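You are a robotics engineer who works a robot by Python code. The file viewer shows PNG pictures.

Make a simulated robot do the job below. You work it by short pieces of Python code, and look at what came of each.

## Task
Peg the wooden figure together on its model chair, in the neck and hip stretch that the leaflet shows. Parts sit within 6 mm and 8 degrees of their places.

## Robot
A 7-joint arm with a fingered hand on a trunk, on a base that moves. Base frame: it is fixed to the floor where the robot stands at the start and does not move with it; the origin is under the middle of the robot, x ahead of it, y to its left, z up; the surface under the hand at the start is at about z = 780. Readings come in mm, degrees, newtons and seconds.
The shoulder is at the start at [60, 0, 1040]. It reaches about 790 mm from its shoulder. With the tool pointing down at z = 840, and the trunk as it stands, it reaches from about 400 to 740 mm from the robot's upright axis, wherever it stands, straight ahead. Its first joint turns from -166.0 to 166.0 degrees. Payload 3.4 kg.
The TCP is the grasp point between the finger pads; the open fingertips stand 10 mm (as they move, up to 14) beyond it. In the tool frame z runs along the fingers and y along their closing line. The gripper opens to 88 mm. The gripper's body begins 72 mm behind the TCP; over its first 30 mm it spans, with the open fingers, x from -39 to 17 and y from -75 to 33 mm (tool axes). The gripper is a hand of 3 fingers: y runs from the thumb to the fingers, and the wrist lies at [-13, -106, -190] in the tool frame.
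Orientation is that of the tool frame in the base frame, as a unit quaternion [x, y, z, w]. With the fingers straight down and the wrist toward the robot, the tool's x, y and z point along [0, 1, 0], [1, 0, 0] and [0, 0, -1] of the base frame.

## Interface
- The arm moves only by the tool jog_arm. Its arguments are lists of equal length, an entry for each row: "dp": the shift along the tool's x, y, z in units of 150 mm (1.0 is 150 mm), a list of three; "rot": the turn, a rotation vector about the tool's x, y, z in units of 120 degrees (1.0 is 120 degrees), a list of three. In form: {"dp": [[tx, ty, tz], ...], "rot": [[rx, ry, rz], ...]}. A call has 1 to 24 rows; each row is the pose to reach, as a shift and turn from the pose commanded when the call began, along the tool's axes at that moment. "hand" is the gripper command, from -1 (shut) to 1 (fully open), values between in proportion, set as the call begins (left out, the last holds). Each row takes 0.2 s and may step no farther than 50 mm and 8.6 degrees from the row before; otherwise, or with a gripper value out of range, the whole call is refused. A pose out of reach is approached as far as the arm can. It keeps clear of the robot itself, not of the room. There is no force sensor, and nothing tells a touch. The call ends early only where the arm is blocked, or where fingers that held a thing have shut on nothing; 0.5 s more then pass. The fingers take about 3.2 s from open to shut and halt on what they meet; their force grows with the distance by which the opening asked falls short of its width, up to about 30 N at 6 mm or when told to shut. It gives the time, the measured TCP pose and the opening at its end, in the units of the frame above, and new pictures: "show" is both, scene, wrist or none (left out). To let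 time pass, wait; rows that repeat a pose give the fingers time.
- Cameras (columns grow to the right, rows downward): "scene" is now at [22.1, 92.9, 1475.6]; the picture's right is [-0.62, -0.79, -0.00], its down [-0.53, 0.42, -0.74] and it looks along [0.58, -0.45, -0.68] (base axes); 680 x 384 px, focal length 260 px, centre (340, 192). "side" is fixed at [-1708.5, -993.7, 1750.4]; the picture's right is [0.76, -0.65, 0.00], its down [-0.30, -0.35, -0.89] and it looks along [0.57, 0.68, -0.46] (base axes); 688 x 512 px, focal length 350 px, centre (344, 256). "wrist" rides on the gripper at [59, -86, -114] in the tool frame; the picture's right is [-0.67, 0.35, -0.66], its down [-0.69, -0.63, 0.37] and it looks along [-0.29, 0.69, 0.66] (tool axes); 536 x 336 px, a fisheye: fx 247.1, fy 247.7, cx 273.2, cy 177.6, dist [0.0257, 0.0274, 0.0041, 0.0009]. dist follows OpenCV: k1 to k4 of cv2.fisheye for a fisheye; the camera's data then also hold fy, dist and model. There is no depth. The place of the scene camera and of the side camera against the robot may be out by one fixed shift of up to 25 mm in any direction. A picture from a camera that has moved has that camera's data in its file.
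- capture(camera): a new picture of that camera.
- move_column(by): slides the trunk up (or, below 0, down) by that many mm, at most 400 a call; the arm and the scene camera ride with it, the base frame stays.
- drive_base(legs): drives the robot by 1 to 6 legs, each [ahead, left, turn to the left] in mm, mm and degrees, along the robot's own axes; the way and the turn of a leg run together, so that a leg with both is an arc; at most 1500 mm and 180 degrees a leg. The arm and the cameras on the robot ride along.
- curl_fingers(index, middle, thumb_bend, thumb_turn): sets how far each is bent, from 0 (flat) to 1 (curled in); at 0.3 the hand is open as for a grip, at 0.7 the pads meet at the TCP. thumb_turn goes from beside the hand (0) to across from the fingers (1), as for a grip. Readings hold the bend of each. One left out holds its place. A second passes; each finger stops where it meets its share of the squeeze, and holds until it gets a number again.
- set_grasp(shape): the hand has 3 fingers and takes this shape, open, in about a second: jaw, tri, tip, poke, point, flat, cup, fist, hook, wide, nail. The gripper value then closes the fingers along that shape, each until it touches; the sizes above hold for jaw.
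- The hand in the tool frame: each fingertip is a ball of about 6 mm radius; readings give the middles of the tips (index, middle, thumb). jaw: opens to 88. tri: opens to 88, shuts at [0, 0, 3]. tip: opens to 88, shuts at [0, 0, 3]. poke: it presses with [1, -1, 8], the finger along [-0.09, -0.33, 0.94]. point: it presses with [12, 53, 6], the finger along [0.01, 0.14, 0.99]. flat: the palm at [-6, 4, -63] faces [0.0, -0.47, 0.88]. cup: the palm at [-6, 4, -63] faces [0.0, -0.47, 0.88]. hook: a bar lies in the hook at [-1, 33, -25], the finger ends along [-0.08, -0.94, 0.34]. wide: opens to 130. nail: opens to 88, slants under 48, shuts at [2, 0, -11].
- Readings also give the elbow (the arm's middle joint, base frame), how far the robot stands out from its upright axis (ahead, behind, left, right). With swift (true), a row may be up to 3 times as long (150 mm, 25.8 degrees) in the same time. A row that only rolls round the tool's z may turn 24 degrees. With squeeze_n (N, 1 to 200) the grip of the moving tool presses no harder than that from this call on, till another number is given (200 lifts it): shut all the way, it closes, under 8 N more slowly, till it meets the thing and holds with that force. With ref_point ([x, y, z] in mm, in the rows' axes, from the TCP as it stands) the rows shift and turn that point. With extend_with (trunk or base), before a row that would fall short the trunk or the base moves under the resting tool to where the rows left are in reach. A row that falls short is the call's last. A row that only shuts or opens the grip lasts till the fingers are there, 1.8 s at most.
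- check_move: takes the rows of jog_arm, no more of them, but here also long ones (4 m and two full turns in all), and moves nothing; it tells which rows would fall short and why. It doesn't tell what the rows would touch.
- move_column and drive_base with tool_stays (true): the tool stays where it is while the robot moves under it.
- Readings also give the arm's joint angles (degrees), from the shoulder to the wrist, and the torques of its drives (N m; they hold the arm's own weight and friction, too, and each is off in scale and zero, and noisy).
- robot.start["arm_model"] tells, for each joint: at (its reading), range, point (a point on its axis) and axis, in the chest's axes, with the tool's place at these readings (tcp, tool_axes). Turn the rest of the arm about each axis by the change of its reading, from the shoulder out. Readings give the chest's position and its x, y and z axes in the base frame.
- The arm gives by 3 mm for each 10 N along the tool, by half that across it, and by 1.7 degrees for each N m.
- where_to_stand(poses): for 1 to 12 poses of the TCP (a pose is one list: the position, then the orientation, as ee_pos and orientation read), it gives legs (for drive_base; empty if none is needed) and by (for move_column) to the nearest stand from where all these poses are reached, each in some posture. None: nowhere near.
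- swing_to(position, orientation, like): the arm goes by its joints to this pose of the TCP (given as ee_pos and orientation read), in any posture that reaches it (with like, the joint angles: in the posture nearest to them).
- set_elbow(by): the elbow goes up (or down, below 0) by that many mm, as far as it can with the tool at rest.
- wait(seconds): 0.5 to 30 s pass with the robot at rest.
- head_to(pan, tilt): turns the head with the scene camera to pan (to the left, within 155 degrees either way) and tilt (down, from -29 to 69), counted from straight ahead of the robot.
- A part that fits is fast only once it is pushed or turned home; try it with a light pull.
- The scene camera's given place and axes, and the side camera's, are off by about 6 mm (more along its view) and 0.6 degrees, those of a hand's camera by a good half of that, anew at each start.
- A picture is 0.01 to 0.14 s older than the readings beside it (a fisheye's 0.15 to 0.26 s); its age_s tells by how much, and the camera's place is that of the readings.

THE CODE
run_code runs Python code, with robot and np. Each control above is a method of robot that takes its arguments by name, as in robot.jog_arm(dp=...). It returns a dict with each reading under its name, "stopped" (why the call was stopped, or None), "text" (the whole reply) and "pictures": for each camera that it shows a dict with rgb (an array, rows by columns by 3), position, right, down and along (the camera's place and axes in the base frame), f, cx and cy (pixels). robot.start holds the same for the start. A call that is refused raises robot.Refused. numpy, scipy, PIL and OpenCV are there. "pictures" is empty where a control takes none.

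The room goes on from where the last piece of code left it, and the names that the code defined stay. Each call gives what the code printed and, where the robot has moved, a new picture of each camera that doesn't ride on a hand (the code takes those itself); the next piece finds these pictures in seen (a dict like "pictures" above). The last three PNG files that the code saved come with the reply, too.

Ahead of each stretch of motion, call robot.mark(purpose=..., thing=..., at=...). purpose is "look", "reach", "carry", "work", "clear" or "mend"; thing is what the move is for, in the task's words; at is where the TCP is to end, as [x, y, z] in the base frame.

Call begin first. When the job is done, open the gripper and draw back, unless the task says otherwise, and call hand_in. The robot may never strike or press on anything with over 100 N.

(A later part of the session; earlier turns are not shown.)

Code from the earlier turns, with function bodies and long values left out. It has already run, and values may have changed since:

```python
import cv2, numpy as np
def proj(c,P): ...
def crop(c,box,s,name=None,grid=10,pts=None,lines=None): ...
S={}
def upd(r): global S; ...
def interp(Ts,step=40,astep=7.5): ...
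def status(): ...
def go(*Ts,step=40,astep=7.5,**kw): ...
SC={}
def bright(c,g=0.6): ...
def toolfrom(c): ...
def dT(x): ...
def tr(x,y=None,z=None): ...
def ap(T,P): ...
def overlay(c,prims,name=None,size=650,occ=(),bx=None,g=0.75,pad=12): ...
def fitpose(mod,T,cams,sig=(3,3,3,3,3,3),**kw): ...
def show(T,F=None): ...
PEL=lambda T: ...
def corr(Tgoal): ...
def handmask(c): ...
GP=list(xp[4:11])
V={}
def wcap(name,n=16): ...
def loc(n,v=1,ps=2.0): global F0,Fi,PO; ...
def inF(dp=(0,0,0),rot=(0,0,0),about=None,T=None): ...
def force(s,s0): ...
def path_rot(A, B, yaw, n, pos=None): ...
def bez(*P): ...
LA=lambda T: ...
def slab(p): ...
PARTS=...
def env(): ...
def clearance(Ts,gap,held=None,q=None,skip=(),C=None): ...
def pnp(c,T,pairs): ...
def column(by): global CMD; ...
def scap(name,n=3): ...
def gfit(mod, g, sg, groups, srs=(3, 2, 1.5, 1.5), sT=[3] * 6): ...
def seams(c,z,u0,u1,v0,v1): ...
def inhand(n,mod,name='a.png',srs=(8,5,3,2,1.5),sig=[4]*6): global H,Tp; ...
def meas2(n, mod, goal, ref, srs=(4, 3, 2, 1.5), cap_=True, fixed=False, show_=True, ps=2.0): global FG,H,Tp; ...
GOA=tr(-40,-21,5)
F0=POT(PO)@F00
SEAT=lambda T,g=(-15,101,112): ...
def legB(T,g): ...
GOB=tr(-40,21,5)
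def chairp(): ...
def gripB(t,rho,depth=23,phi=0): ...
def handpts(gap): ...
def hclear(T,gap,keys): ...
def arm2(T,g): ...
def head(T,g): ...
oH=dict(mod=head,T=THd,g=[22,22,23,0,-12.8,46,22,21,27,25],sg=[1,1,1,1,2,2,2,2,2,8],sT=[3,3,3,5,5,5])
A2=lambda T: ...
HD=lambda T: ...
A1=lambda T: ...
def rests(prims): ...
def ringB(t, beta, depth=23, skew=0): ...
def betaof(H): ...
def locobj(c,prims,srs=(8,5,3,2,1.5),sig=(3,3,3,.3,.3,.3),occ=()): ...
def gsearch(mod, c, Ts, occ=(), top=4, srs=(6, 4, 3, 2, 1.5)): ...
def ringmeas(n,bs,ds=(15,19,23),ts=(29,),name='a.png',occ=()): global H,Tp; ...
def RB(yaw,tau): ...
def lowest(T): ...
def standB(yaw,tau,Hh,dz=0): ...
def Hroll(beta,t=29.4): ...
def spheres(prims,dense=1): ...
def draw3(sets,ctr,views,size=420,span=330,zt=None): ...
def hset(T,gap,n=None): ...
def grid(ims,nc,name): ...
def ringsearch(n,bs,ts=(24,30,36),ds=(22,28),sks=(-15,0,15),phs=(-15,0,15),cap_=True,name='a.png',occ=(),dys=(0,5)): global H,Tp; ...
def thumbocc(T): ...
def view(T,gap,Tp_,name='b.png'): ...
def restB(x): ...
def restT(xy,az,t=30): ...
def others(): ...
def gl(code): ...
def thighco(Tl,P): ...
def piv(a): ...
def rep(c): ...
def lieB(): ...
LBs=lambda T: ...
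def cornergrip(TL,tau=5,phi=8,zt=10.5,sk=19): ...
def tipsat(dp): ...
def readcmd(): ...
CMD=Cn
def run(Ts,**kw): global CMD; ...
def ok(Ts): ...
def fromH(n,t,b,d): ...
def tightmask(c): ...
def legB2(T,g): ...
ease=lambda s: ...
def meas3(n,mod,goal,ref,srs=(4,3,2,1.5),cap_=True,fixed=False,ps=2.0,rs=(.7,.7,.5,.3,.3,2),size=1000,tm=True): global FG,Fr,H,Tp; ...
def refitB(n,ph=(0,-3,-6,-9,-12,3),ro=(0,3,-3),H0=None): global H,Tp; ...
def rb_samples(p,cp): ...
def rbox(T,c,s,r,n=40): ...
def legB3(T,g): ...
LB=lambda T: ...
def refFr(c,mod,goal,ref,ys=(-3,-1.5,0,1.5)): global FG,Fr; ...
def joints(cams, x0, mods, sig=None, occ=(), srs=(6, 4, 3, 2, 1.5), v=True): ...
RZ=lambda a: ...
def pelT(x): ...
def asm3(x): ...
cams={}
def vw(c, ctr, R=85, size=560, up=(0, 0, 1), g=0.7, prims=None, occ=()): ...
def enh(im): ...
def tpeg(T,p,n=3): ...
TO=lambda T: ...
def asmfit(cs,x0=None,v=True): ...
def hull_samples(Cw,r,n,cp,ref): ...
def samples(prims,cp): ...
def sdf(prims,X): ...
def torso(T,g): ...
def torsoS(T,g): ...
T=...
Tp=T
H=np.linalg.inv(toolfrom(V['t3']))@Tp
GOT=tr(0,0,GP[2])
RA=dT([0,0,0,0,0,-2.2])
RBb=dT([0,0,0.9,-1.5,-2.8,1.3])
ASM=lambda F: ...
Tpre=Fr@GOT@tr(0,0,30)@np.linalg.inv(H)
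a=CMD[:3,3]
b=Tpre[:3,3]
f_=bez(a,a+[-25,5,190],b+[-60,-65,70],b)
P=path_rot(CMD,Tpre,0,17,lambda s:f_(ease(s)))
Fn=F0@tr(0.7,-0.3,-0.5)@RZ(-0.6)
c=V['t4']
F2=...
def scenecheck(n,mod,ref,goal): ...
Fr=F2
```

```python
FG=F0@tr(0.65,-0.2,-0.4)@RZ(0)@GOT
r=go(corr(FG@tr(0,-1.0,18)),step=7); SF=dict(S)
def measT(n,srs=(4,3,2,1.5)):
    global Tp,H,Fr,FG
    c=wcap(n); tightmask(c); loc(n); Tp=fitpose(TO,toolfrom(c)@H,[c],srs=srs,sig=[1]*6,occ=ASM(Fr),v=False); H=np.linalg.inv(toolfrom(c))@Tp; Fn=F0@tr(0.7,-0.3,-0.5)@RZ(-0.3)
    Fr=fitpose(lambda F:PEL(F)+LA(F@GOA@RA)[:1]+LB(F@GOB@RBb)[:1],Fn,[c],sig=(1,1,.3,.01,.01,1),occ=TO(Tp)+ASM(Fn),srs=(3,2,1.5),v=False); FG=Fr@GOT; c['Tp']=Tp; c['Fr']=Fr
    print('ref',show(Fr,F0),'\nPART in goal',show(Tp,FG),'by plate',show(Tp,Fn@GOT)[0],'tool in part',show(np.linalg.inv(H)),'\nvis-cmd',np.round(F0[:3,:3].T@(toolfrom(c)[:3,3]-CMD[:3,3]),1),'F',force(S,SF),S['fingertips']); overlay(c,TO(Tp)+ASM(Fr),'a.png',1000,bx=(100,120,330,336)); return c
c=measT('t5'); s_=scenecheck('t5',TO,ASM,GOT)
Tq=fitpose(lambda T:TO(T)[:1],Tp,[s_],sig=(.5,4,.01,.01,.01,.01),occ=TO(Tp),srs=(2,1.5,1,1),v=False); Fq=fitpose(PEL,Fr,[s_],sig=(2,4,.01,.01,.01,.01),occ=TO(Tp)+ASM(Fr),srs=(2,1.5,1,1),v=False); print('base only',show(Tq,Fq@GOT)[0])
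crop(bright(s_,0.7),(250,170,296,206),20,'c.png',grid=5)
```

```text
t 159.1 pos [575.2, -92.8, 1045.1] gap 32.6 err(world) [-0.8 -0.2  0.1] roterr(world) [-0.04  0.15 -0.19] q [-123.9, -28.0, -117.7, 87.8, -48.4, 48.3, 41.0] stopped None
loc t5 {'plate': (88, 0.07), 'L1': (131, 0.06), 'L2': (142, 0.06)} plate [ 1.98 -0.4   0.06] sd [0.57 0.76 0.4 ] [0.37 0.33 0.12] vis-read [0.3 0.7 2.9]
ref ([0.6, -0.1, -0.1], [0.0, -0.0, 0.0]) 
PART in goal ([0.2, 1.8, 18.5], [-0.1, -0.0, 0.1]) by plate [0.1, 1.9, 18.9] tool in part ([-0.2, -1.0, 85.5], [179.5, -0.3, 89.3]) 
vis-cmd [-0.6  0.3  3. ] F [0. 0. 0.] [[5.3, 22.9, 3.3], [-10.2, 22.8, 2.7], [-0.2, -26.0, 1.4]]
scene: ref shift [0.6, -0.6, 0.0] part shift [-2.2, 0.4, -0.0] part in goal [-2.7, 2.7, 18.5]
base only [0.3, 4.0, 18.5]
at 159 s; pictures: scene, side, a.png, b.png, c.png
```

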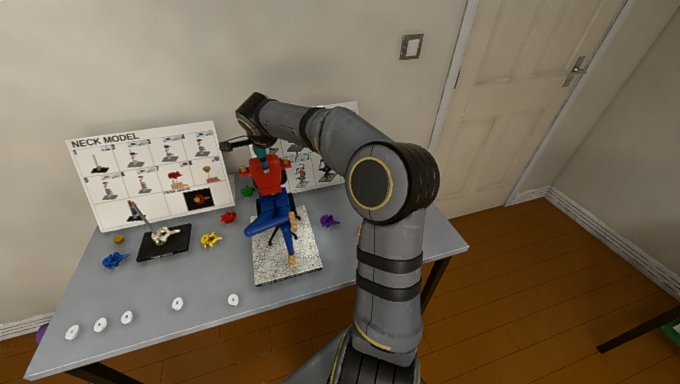

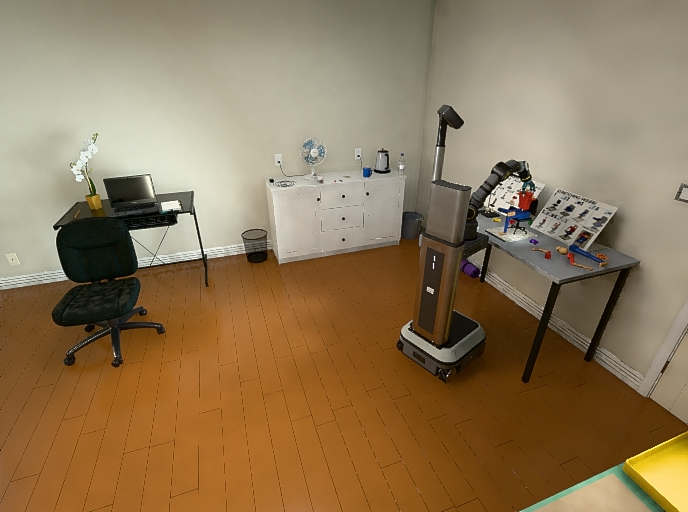

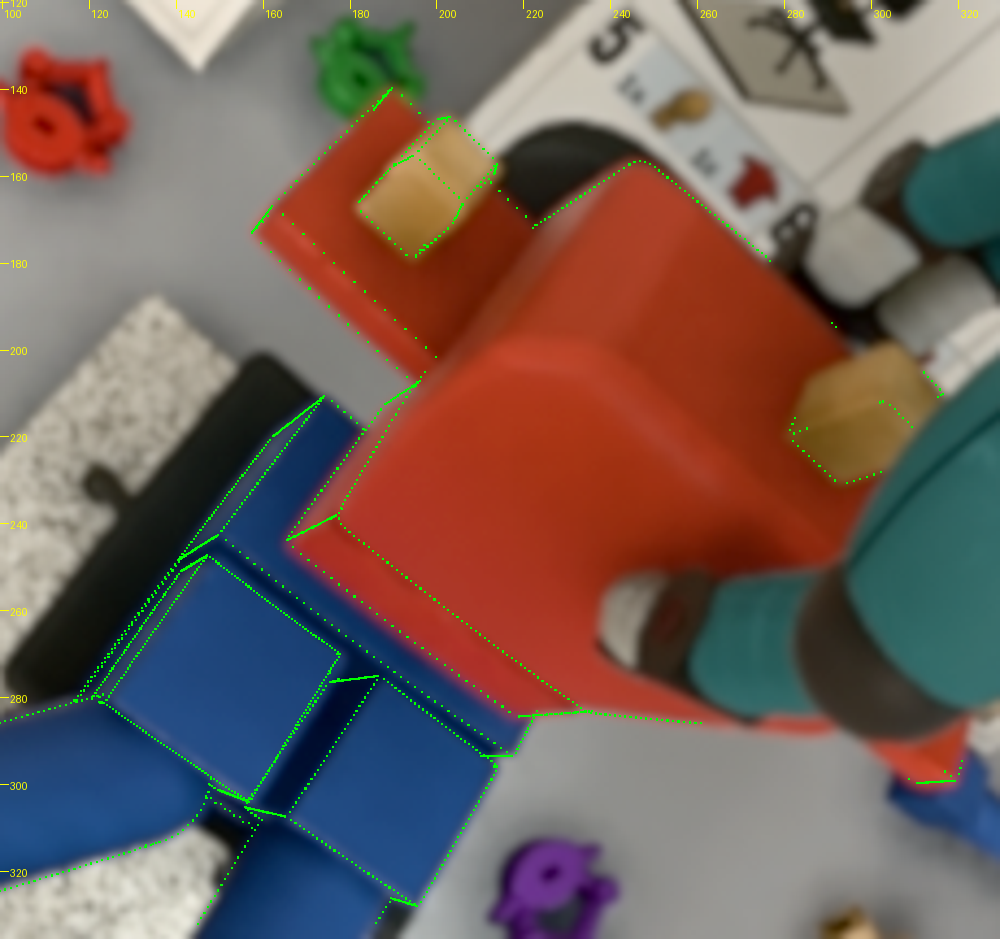

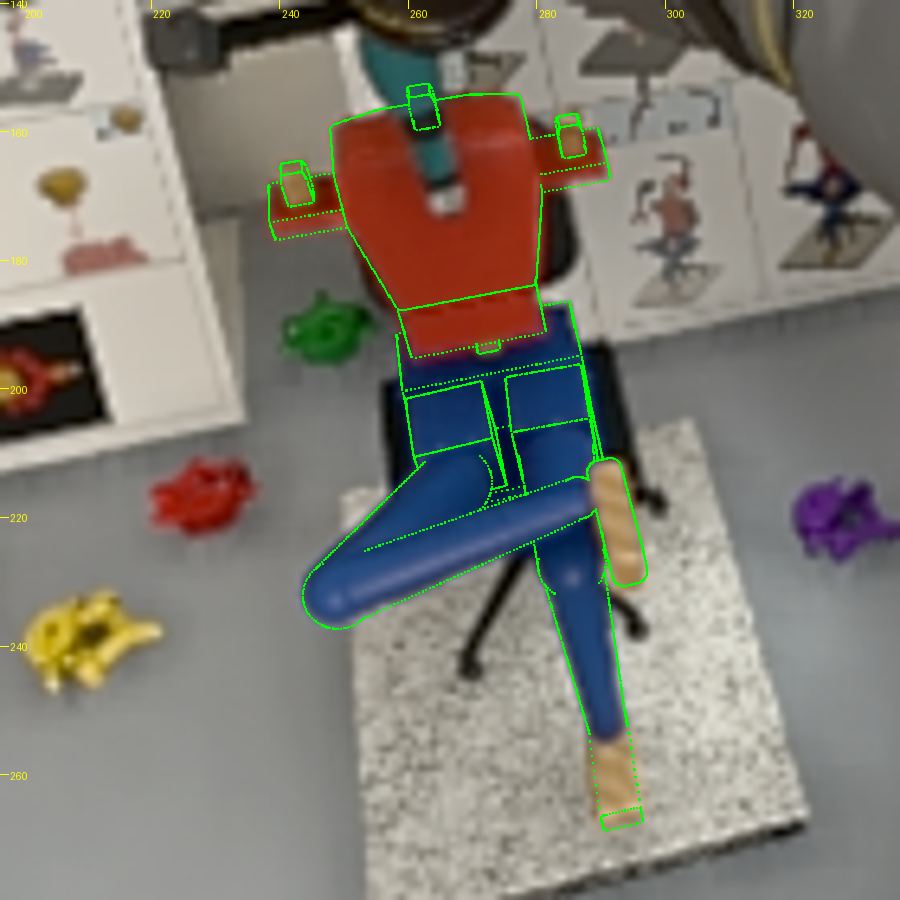

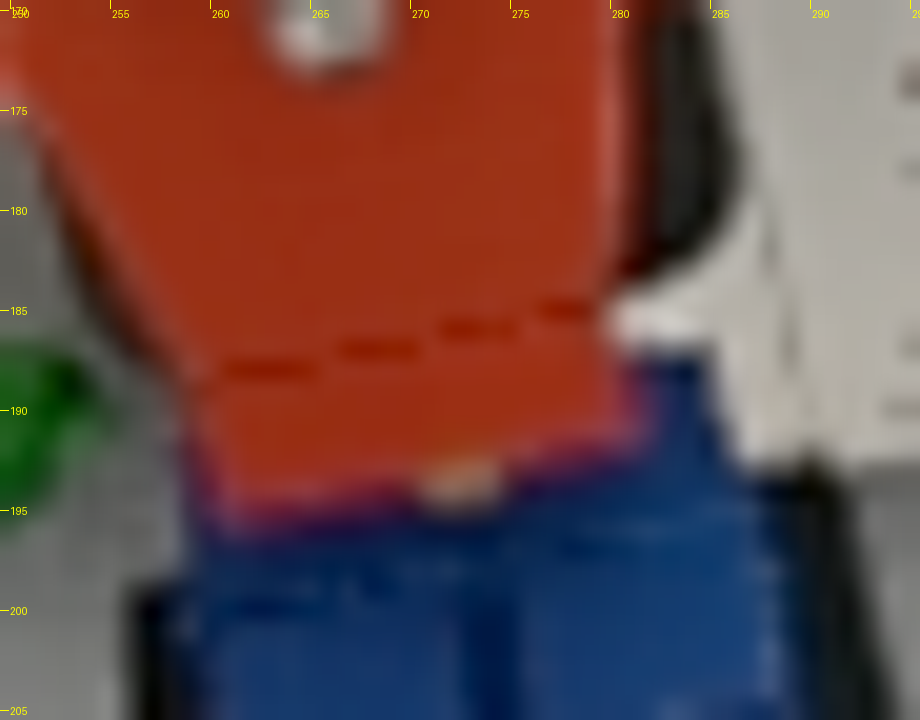

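```python
def prof(c,P,ch):
    uv=proj(c,P).astype(np.float32); im=c['rgb'].astype(np.float32)@np.array(ch,np.float32); return cv2.remap(im,uv[None,:,0],uv[None,:,1],cv2.INTER_CUBIC)[0]
vs=np.arange(-42,42.01,0.25)
for n in('t4','t5'):
    s_=SC[n]; Tq=V[n]['Tp']; Fq=Fr
    for z in(3,6,9):
        p=prof(s_,ap(Tq,np.c_[vs*0-17.8,vs,vs*0+z]),[1,0,-1]); m=p[abs(vs)<22].mean(); L=vs[(vs>0)&(p>(m+p[vs>35].mean())/2)].max(); R_=vs[(vs<0)&(p>(m+p[vs<-35].mean())/2)].min(); print(n,z,'base edges',L,R_,'centre',(L+R_)/2)
    for z in((3,7,11) if n=='t4' else(1,3)):
        p=prof(s_,ap(Fq@GOT,np.c_[vs*0-5,vs,vs*0+z]),[0,1,0]); w=np.clip(p-np.median(p[(abs(vs)>10)&(abs(vs)<18)]),0,None)*(abs(vs)<10); print(n,z,'peg centre',round((w*vs).sum()/w.sum(),2))
s_=SC['p1']; Tq=fitpose(LB,V['p1']['Tp'],[s_],sig=(4,4,.01,.01,.01,.01),srs=(2,1.5,1,1),v=False); m0=lambda F:PEL(F)+LA(F@GOA); Fq=fitpose(m0,V['p1']['Fr'],[s_],sig=(4,4,.01,.01,.01,.01),occ=LB(Tq),srs=(2,1.5,1,1),v=False); print(show(Tq,V['p1']['Tp']),show(Fq,V['p1']['Fr']))
```

```text
t4 3 base edges 31.0 -23.75 centre 3.625
t4 6 base edges 31.25 -24.75 centre 3.25
t4 9 base edges 31.25 -25.25 centre 3.0
t4 3 peg centre -1.4
t4 7 peg centre -1.26
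t4 11 peg centre -1.15
t5 3 base edges 28.5 -28.0 centre 0.25
t5 6 base edges 29.0 -28.25 centre 0.375
t5 9 base edges 29.0 -28.0 centre 0.5
t5 1 peg centre -0.91
t5 3 peg centre -0.98
([-1.0, -0.7, 0.0], [0.0, 0.0, -0.0]) ([-0.6, -0.9, -0.0], [-0.0, -0.0, 0.0])
at 159 s; pictures: none, as the robot has not moved
```

```python
r=robot.capture(camera='wrist'); print(r['text'][:300], r['pictures']['wrist'].get('age_s'), S['t'])
c=measT('t5b')
```

```text
taken 0.201 159.1
loc t5b {'plate': (88, 0.07), 'L1': (131, 0.06), 'L2': (142, 0.06)} plate [ 1.99 -0.4   0.06] sd [0.57 0.76 0.4 ] [0.37 0.33 0.12] vis-read [0.3 0.7 2.9]
ref ([0.6, -0.1, -0.1], [0.0, -0.0, 0.1]) 
PART in goal ([0.2, 1.8, 18.5], [-0.0, -0.1, 0.0]) by plate [0.1, 1.9, 18.9] tool in part ([-0.2, -1.0, 85.5], [179.6, -0.3, 89.2]) 
vis-cmd [-0.6  0.3  3. ] F [0. 0. 0.] [[5.3, 22.9, 3.3], [-10.2, 22.8, 2.7], [-0.2, -26.0, 1.4]]
at 159 s; pictures: a.png
```

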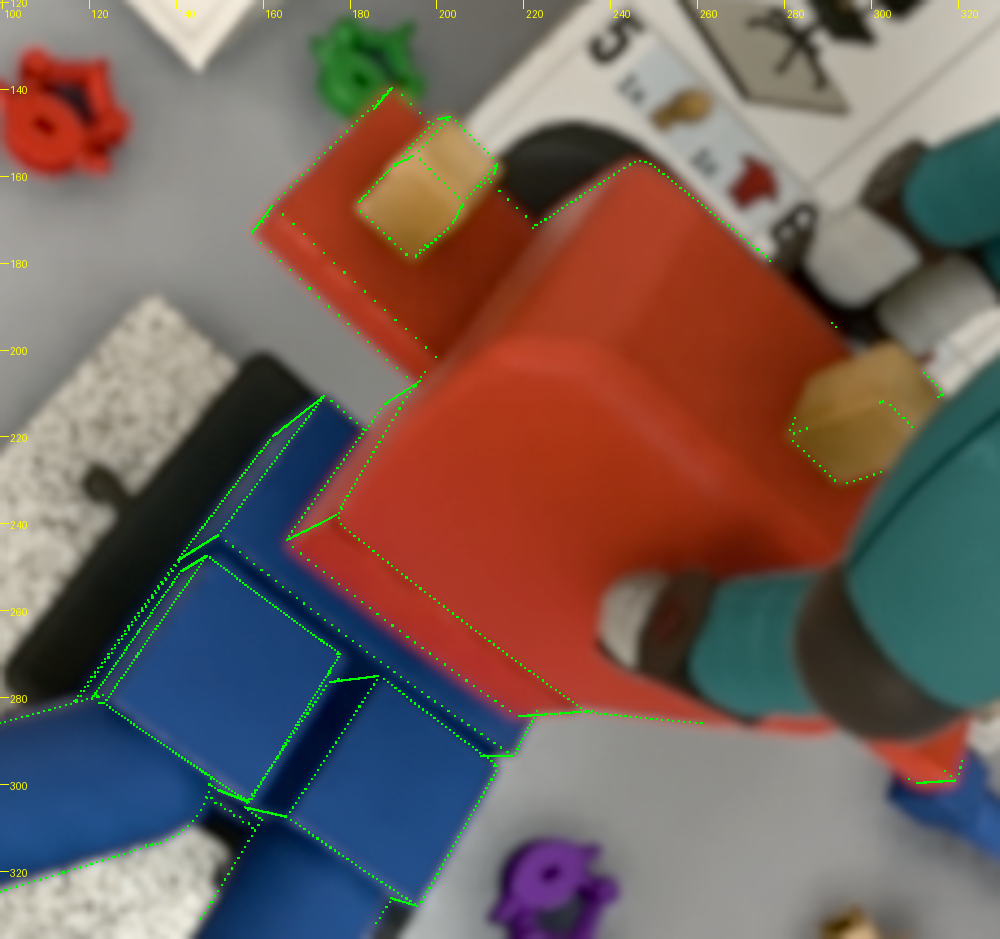

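```python
upd(robot.wait(seconds=0.5)); status(); c=measT('t5c')
```

```text
t 159.6 pos [575.1, -92.8, 1045.1] gap 32.6 err(world) [-0.9 -0.2  0.1] roterr(world) [ 0.12  0.12 -0.19] q [-123.9, -28.1, -117.7, 87.8, -48.3, 48.3, 41.0] stopped None
loc t5c {'plate': (91, 0.08), 'L1': (133, 0.07), 'L2': (142, 0.05)} plate [ 2.07 -0.41  0.09] sd [0.57 0.75 0.4 ] [0.37 0.33 0.12] vis-read [0.6 1.4 0.6]
ref ([0.6, -0.2, -0.3], [0.0, -0.0, 0.2]) 
PART in goal ([-0.3, 3.2, 17.5], [0.4, -0.4, -0.4]) by plate [-0.5, 3.3, 17.7] tool in part ([0.6, -1.0, 84.4], [-179.9, -0.2, 89.4]) 
vis-cmd [-0.7  1.   0.7] F [ 0.6 -0.1 -0.1] [[5.3, 22.9, 3.3], [-10.2, 22.8, 2.7], [-0.2, -26.0, 1.4]]
at 160 s; pictures: scene, side, a.png
```

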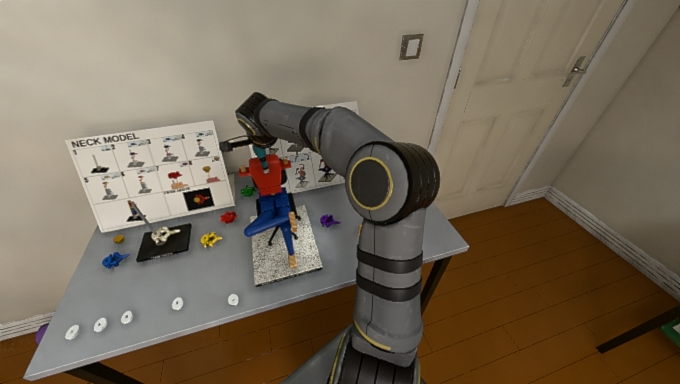

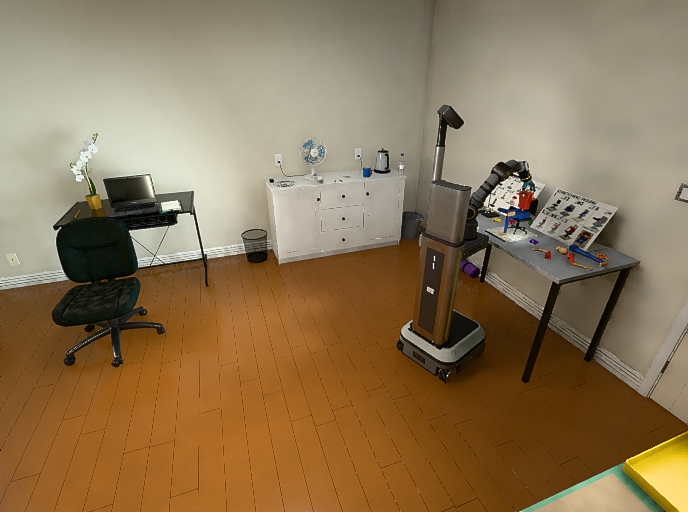

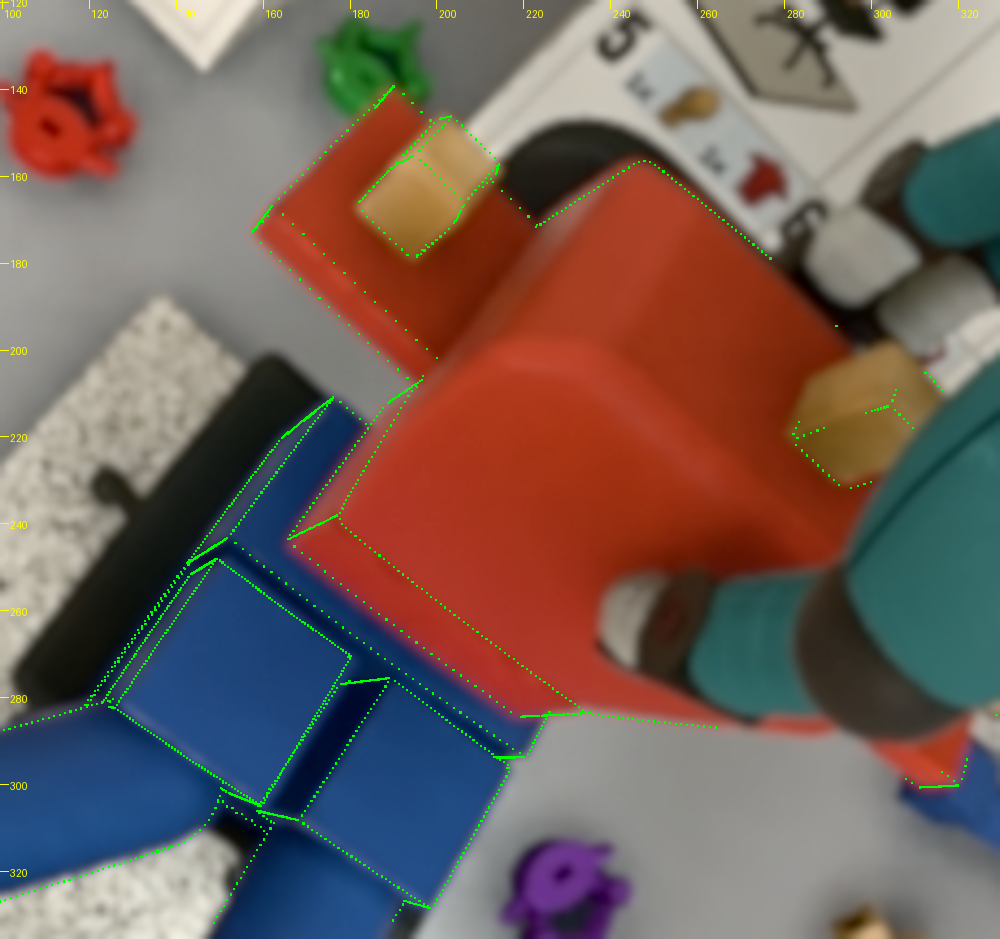

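```python
def gos(*Ts,step=40,astep=7.5,**kw):
    L=interp([CMD]+list(Ts),step,astep); return run(L+[L[-1]]*2,**kw)
H=np.linalg.inv(toolfrom(V['t5b']))@V['t5b']['Tp']; Tp=toolfrom(c)@H; print(show(Tp,FG))
d_=show(Tp,FG)[0]; r=gos(inF((-d_[0],-d_[1],-0.3)))
c=measT('t6')
```

```text
([-0.2, 3.2, 16.4], [0.4, 0.1, -0.3])
t 160.2 pos [575.2, -94.3, 1046.4] gap 33.2 err(world) [0.2 1.4 1.7] roterr(world) [ 0.15  0.28 -0.19] q [-123.7, -28.3, -117.6, 87.6, -48.3, 48.3, 40.6] stopped None
loc t6 {'plate': (85, 0.09), 'L1': (133, 0.07), 'L2': (135, 0.06)} plate [ 1.91 -0.31  0.04] sd [0.59 0.77 0.41] [0.38 0.33 0.13] vis-read [ 0.6  0.9 -0.5]
ref ([0.6, -0.2, -0.1], [0.0, -0.0, 0.2]) 
PART in goal ([-0.3, 3.0, 16.5], [1.4, 1.2, 0.3]) by plate [-0.4, 3.1, 16.9] tool in part ([-0.8, -1.2, 85.5], [178.6, 0.7, 88.7]) 
vis-cmd [-0.1  2.4  1.3] F [-0.7  0.4  1.3] [[5.3, 22.9, 3.3], [-10.2, 22.8, 2.7], [-0.2, -26.0, 1.4]]
at 160 s; pictures: scene, side, a.png
```

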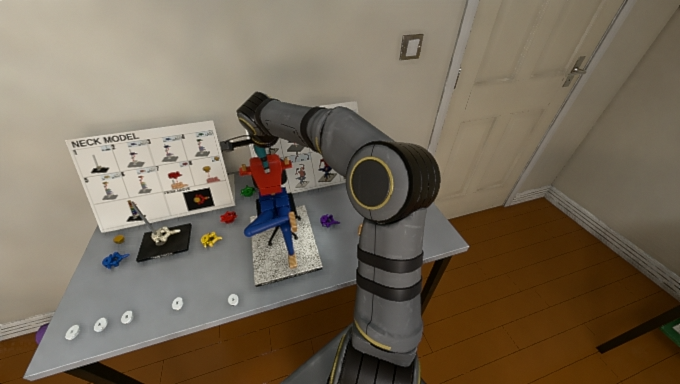

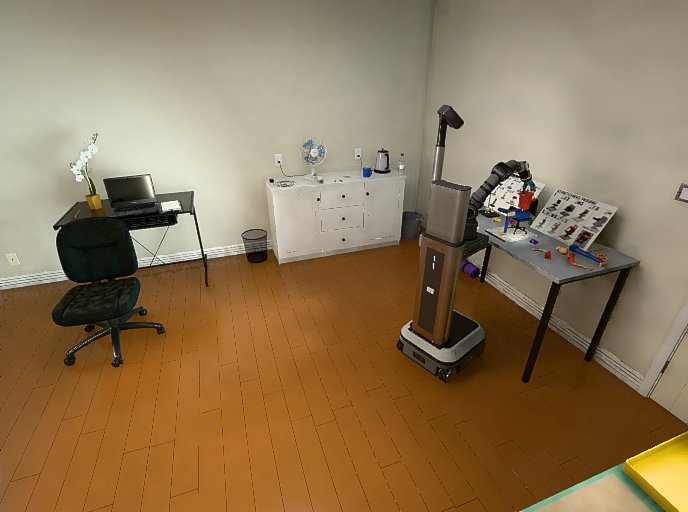

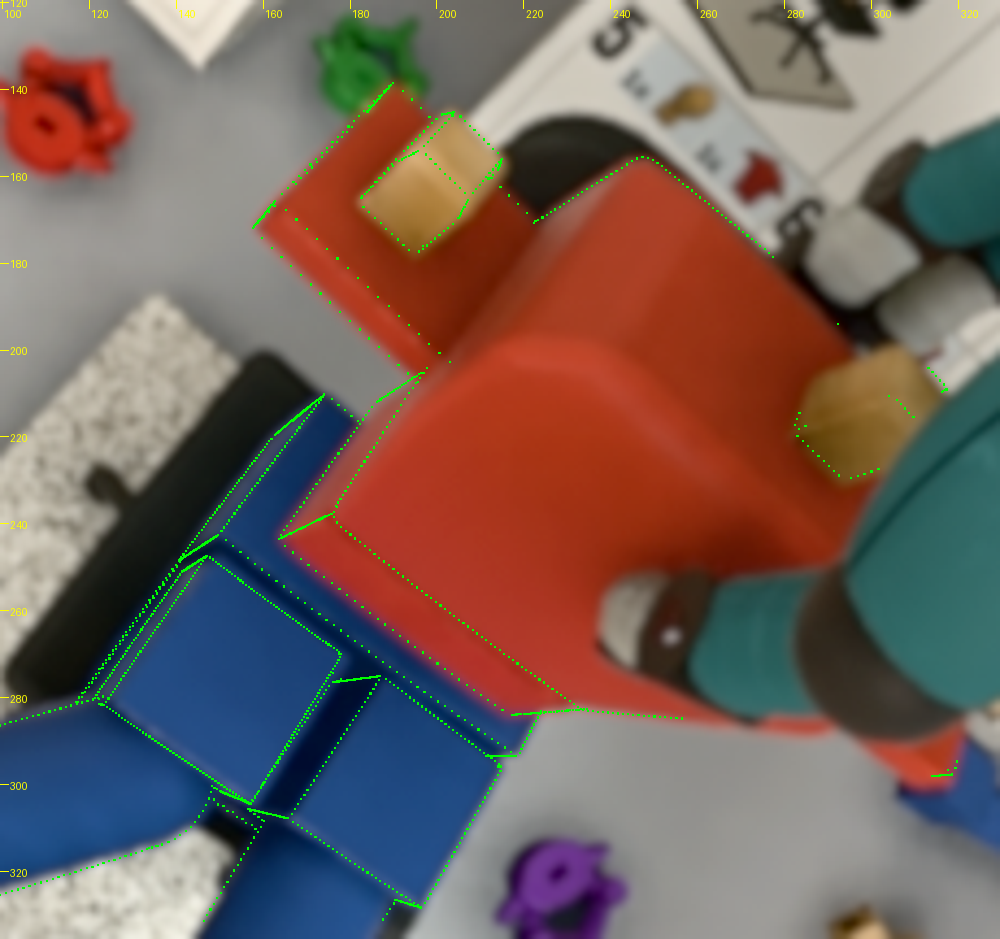

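```python
r=gos(inF((0,0,3.0))); SF=dict(S)
c=measT('t7')
```

```text
t 160.9 pos [575.3, -96.7, 1047.6] gap 32.4 err(world) [ 0.3 -1.  -0.1] roterr(world) [ 0.15  0.28 -0.19] q [-123.6, -28.4, -117.5, 87.1, -48.1, 48.7, 40.3] stopped None
loc t7 {'plate': (84, 0.09), 'L1': (131, 0.07), 'L2': (140, 0.06)} plate [ 2.05 -0.41  0.07] sd [0.58 0.77 0.41] [0.39 0.33 0.13] vis-read [ 1.   1.9 -0.2]
ref ([0.6, 0.1, 0.2], [0.0, -0.0, -0.1]) 
PART in goal ([1.2, 0.6, 18.0], [0.8, 0.1, -2.0]) by plate [1.1, 1.0, 18.7] tool in part ([0.4, -1.0, 85.1], [179.8, 0.1, 91.2]) 
vis-cmd [ 0.9  1.3 -0.3] F [0. 0. 0.] [[3.4, 21.1, 3.3], [-9.0, 22.7, 2.9], [1.1, -24.8, 3.5]]
at 161 s; pictures: scene, side, a.png
```

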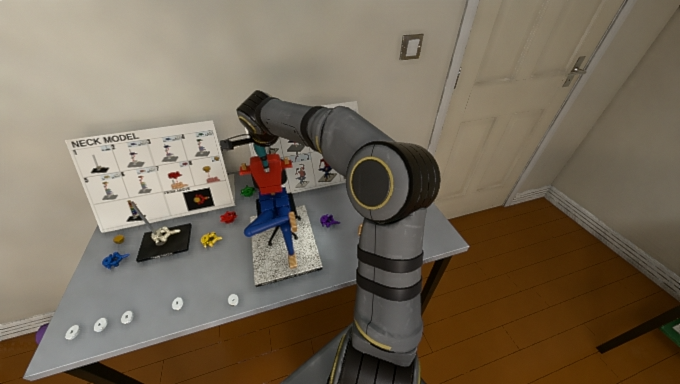

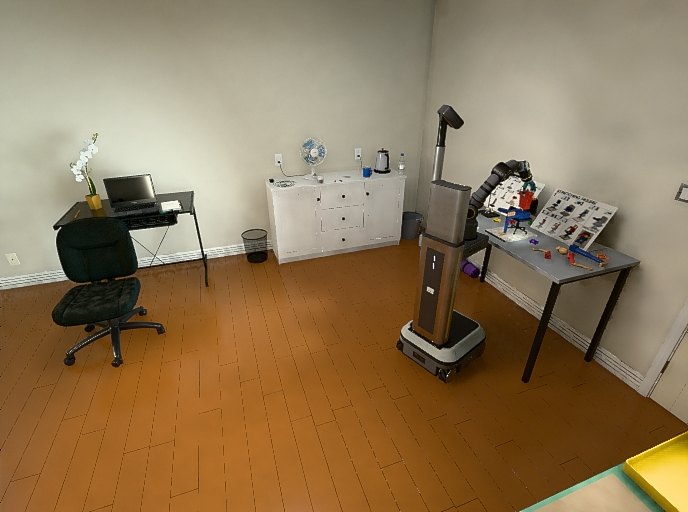

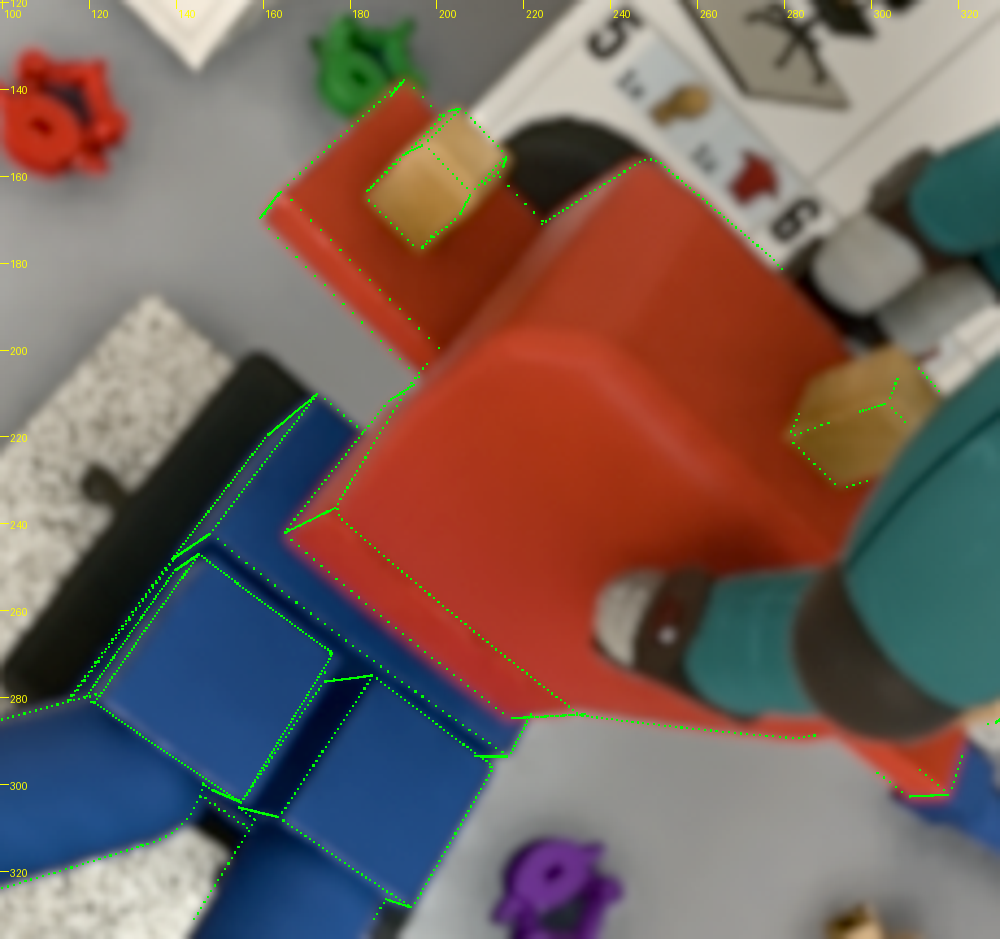

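```python
T1=inF((-1.5,-0.5,0),(0,0,2.0)); r=gos(T1,tr(0,0,-2)@T1,tr(0,0,-6.5)@T1,step=2.5)
c=measT('t8')
```

```text
t 162.2 pos [574.9, -96.5, 1043.0] gap 32.4 err(world) [ 1.5 -0.9  1.8] roterr(world) [-0.17 -0.08  0.04] q [-122.0, -28.4, -116.5, 88.9, -48.0, 46.6, 38.5] stopped None
loc t8 {'plate': (70, 0.08), 'L1': (121, 0.05), 'L2': (141, 0.06)} plate [ 2.14 -0.58  0.1 ] sd [0.6  0.77 0.41] [0.39 0.35 0.13] vis-read [-0.1  1.6 -0.7]
ref ([0.3, 0.2, 0.2], [0.0, 0.0, 0.2]) 
PART in goal ([0.9, -0.4, 12.8], [0.6, -0.5, 2.2]) by plate [0.5, 0.0, 13.4] tool in part ([0.2, -0.8, 85.2], [179.9, 0.1, 88.9]) 
vis-cmd [1.  1.2 1.1] F [-0.3 -0.2  1.5] [[4.7, 21.8, 2.3], [-8.4, 23.2, 3.1], [-1.7, -23.9, 2.7]]
at 162 s; pictures: scene, side, a.png
```

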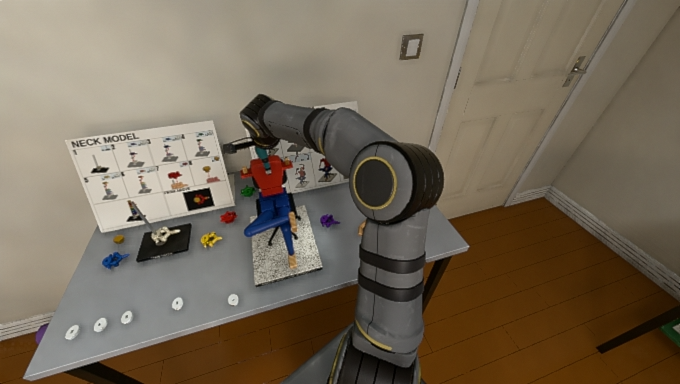

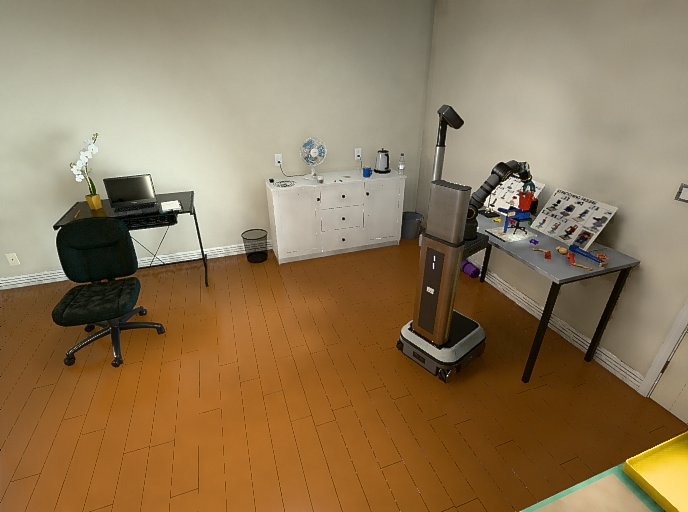

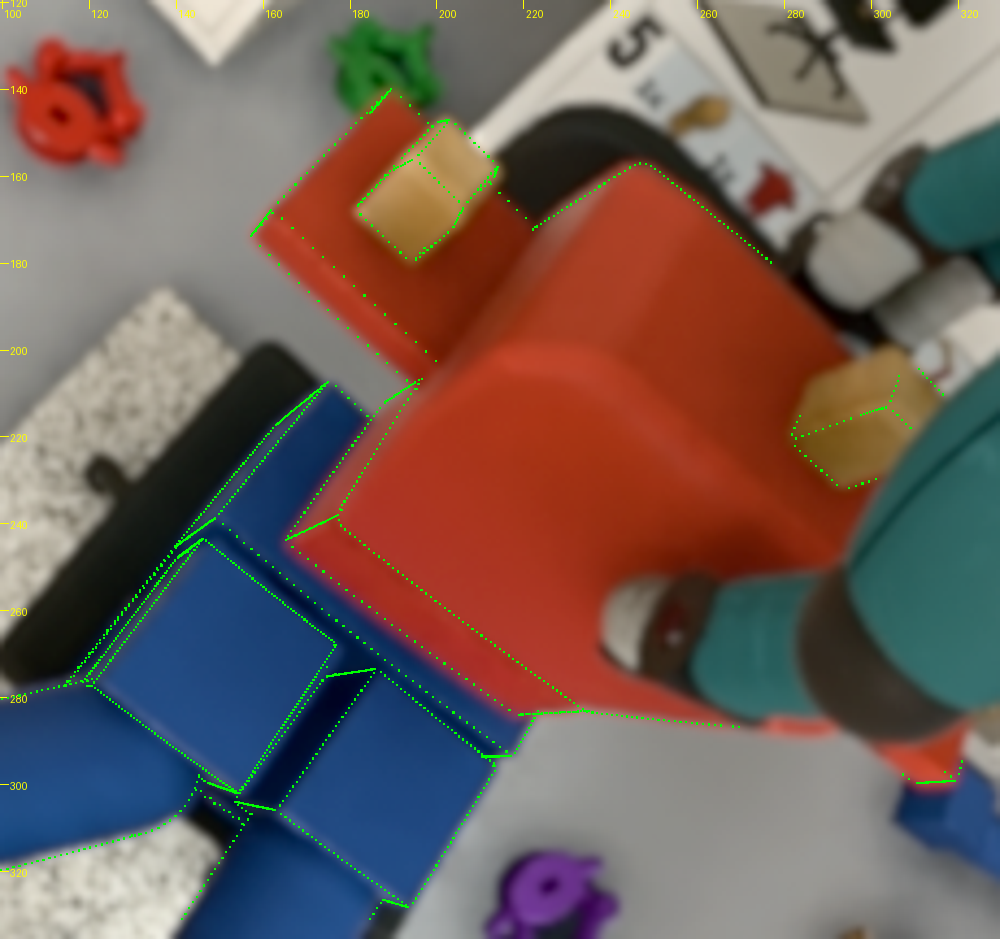

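```python
robot.mark(purpose='work',thing='torso',at=(CMD[:3,3]-[0,0,12]).round().tolist())
r=gos(inF((0.4,0.3,-15.0),(0,0,-1.2)),step=3.1)
c=measT('t9')
```

```text
t 163.8 pos [574.8, -95.0, 1029.3] gap 32.8 err(world) [0.9 0.5 3.1] roterr(world) [-0.01 -0.1  -0.07] q [-123.3, -28.7, -118.2, 90.3, -49.9, 45.3, 41.9] stopped None
loc t9 {'plate': (83, 0.08), 'L1': (133, 0.05), 'L2': (125, 0.06)} plate [ 1.84 -0.4   0.04] sd [0.58 0.78 0.41] [0.38 0.36 0.13] vis-read [0.3 0.9 0.1]
ref ([0.3, -0.0, 0.1], [0.0, -0.0, 0.1]) 
PART in goal ([-0.2, 0.3, 1.0], [0.5, 0.2, 1.6]) by plate [-0.6, 0.5, 1.6] tool in part ([0.7, -0.8, 84.1], [179.1, 0.0, 88.7]) 
vis-cmd [0.7 1.7 3.2] F [ 0.  -1.   8.5] [[4.7, 21.8, 2.3], [-8.4, 23.2, 3.1], [-1.7, -23.9, 2.7]]
at 164 s; pictures: scene, side, a.png
```

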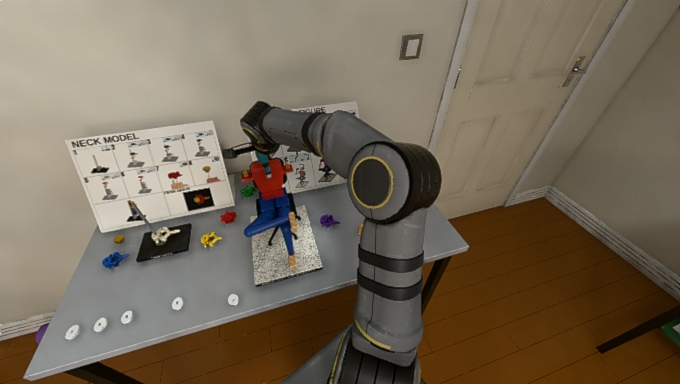

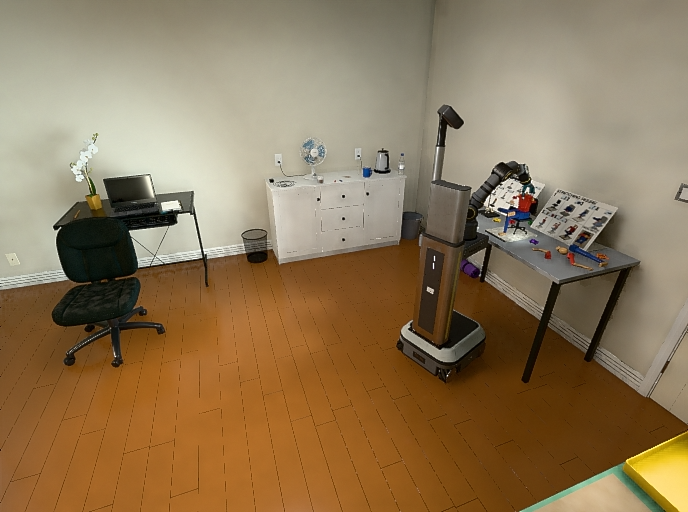

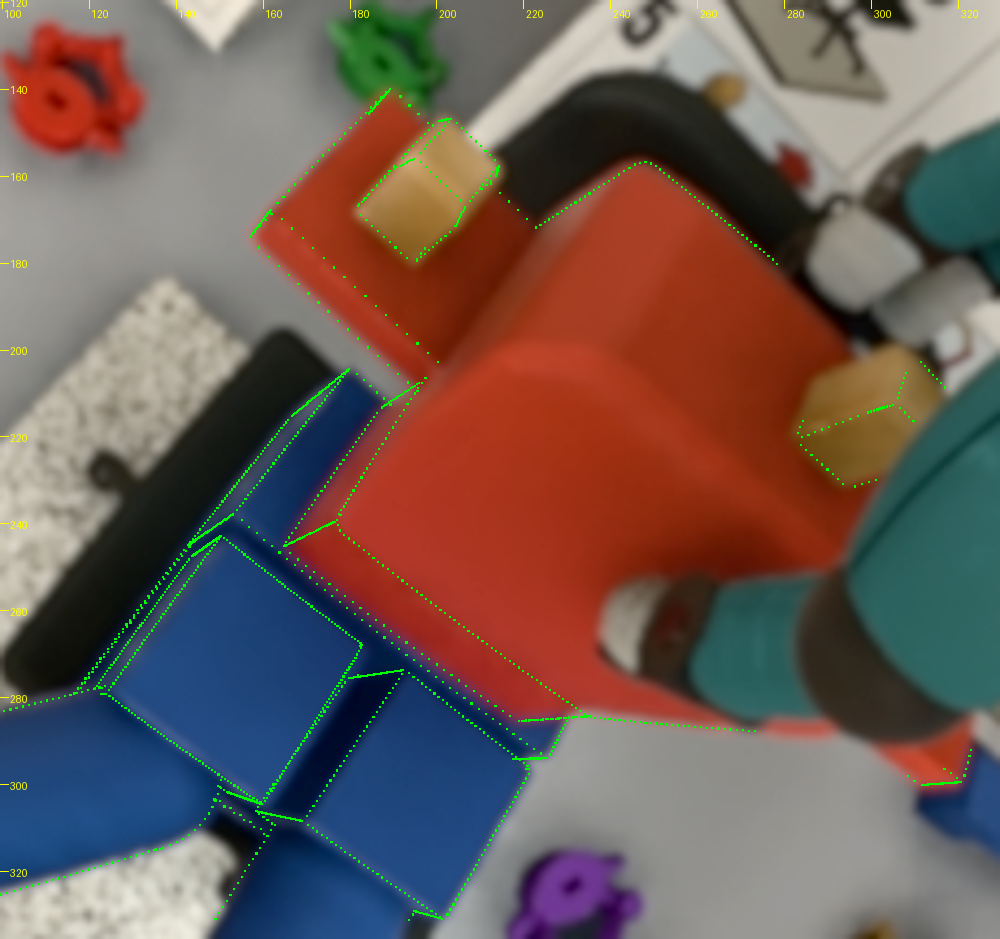

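```python
cams.update(V); hc=ap(oH['T'],[0,-6,35]); print(np.round(oH['g'],1))
L=[]
for n,c in cams.items():
    if not c.get('model'): continue
    u=proj(c,hc); d=np.linalg.norm(hc-c['position']); hh,ww=c['rgb'].shape[:2]
    if 10<u[0]<ww-10 and 10<u[1]<hh-10 and d<520:
        try: m=handmask(c)[int(u[1]),int(u[0])]
        except Exception: m=0
        if not m: L.append((round(d),n))
L.sort(); print(L)
ns=[n for d,n in L if not(n[0]=='w' and 'W'+n in cams)][:12]
grid([vw(cams[n],hc,R=50,size=400) for n in ns],4,'a.png'); print(ns)
```

```text
[ 21.   22.1  23.8  -1.9 -12.2  46.6  23.1  20.1  26.4  26.7]
[(251, 'rb2'), (279, 'rb5'), (284, 'rb6'), (293, 'rb7'), (293, 'rb8'), (301, 'rb9'), (303, 'rb9b'), (304, 'b3'), (307, 'b4'), (307, 'b5'), (307, 'z1'), (319, 'b2'), (350, 'b1'), (370, 'a1'), (370, 'wa'), (405, 'Ww2'), (405, 'w2'), (424, 'g7'), (433, 'g6'), (461, 'a6'), (465, 'a7')]
['rb2', 'rb5', 'rb6', 'rb7', 'rb8', 'rb9', 'rb9b', 'b3', 'b4', 'b5', 'z1', 'b2']
at 164 s; pictures: a.png
```

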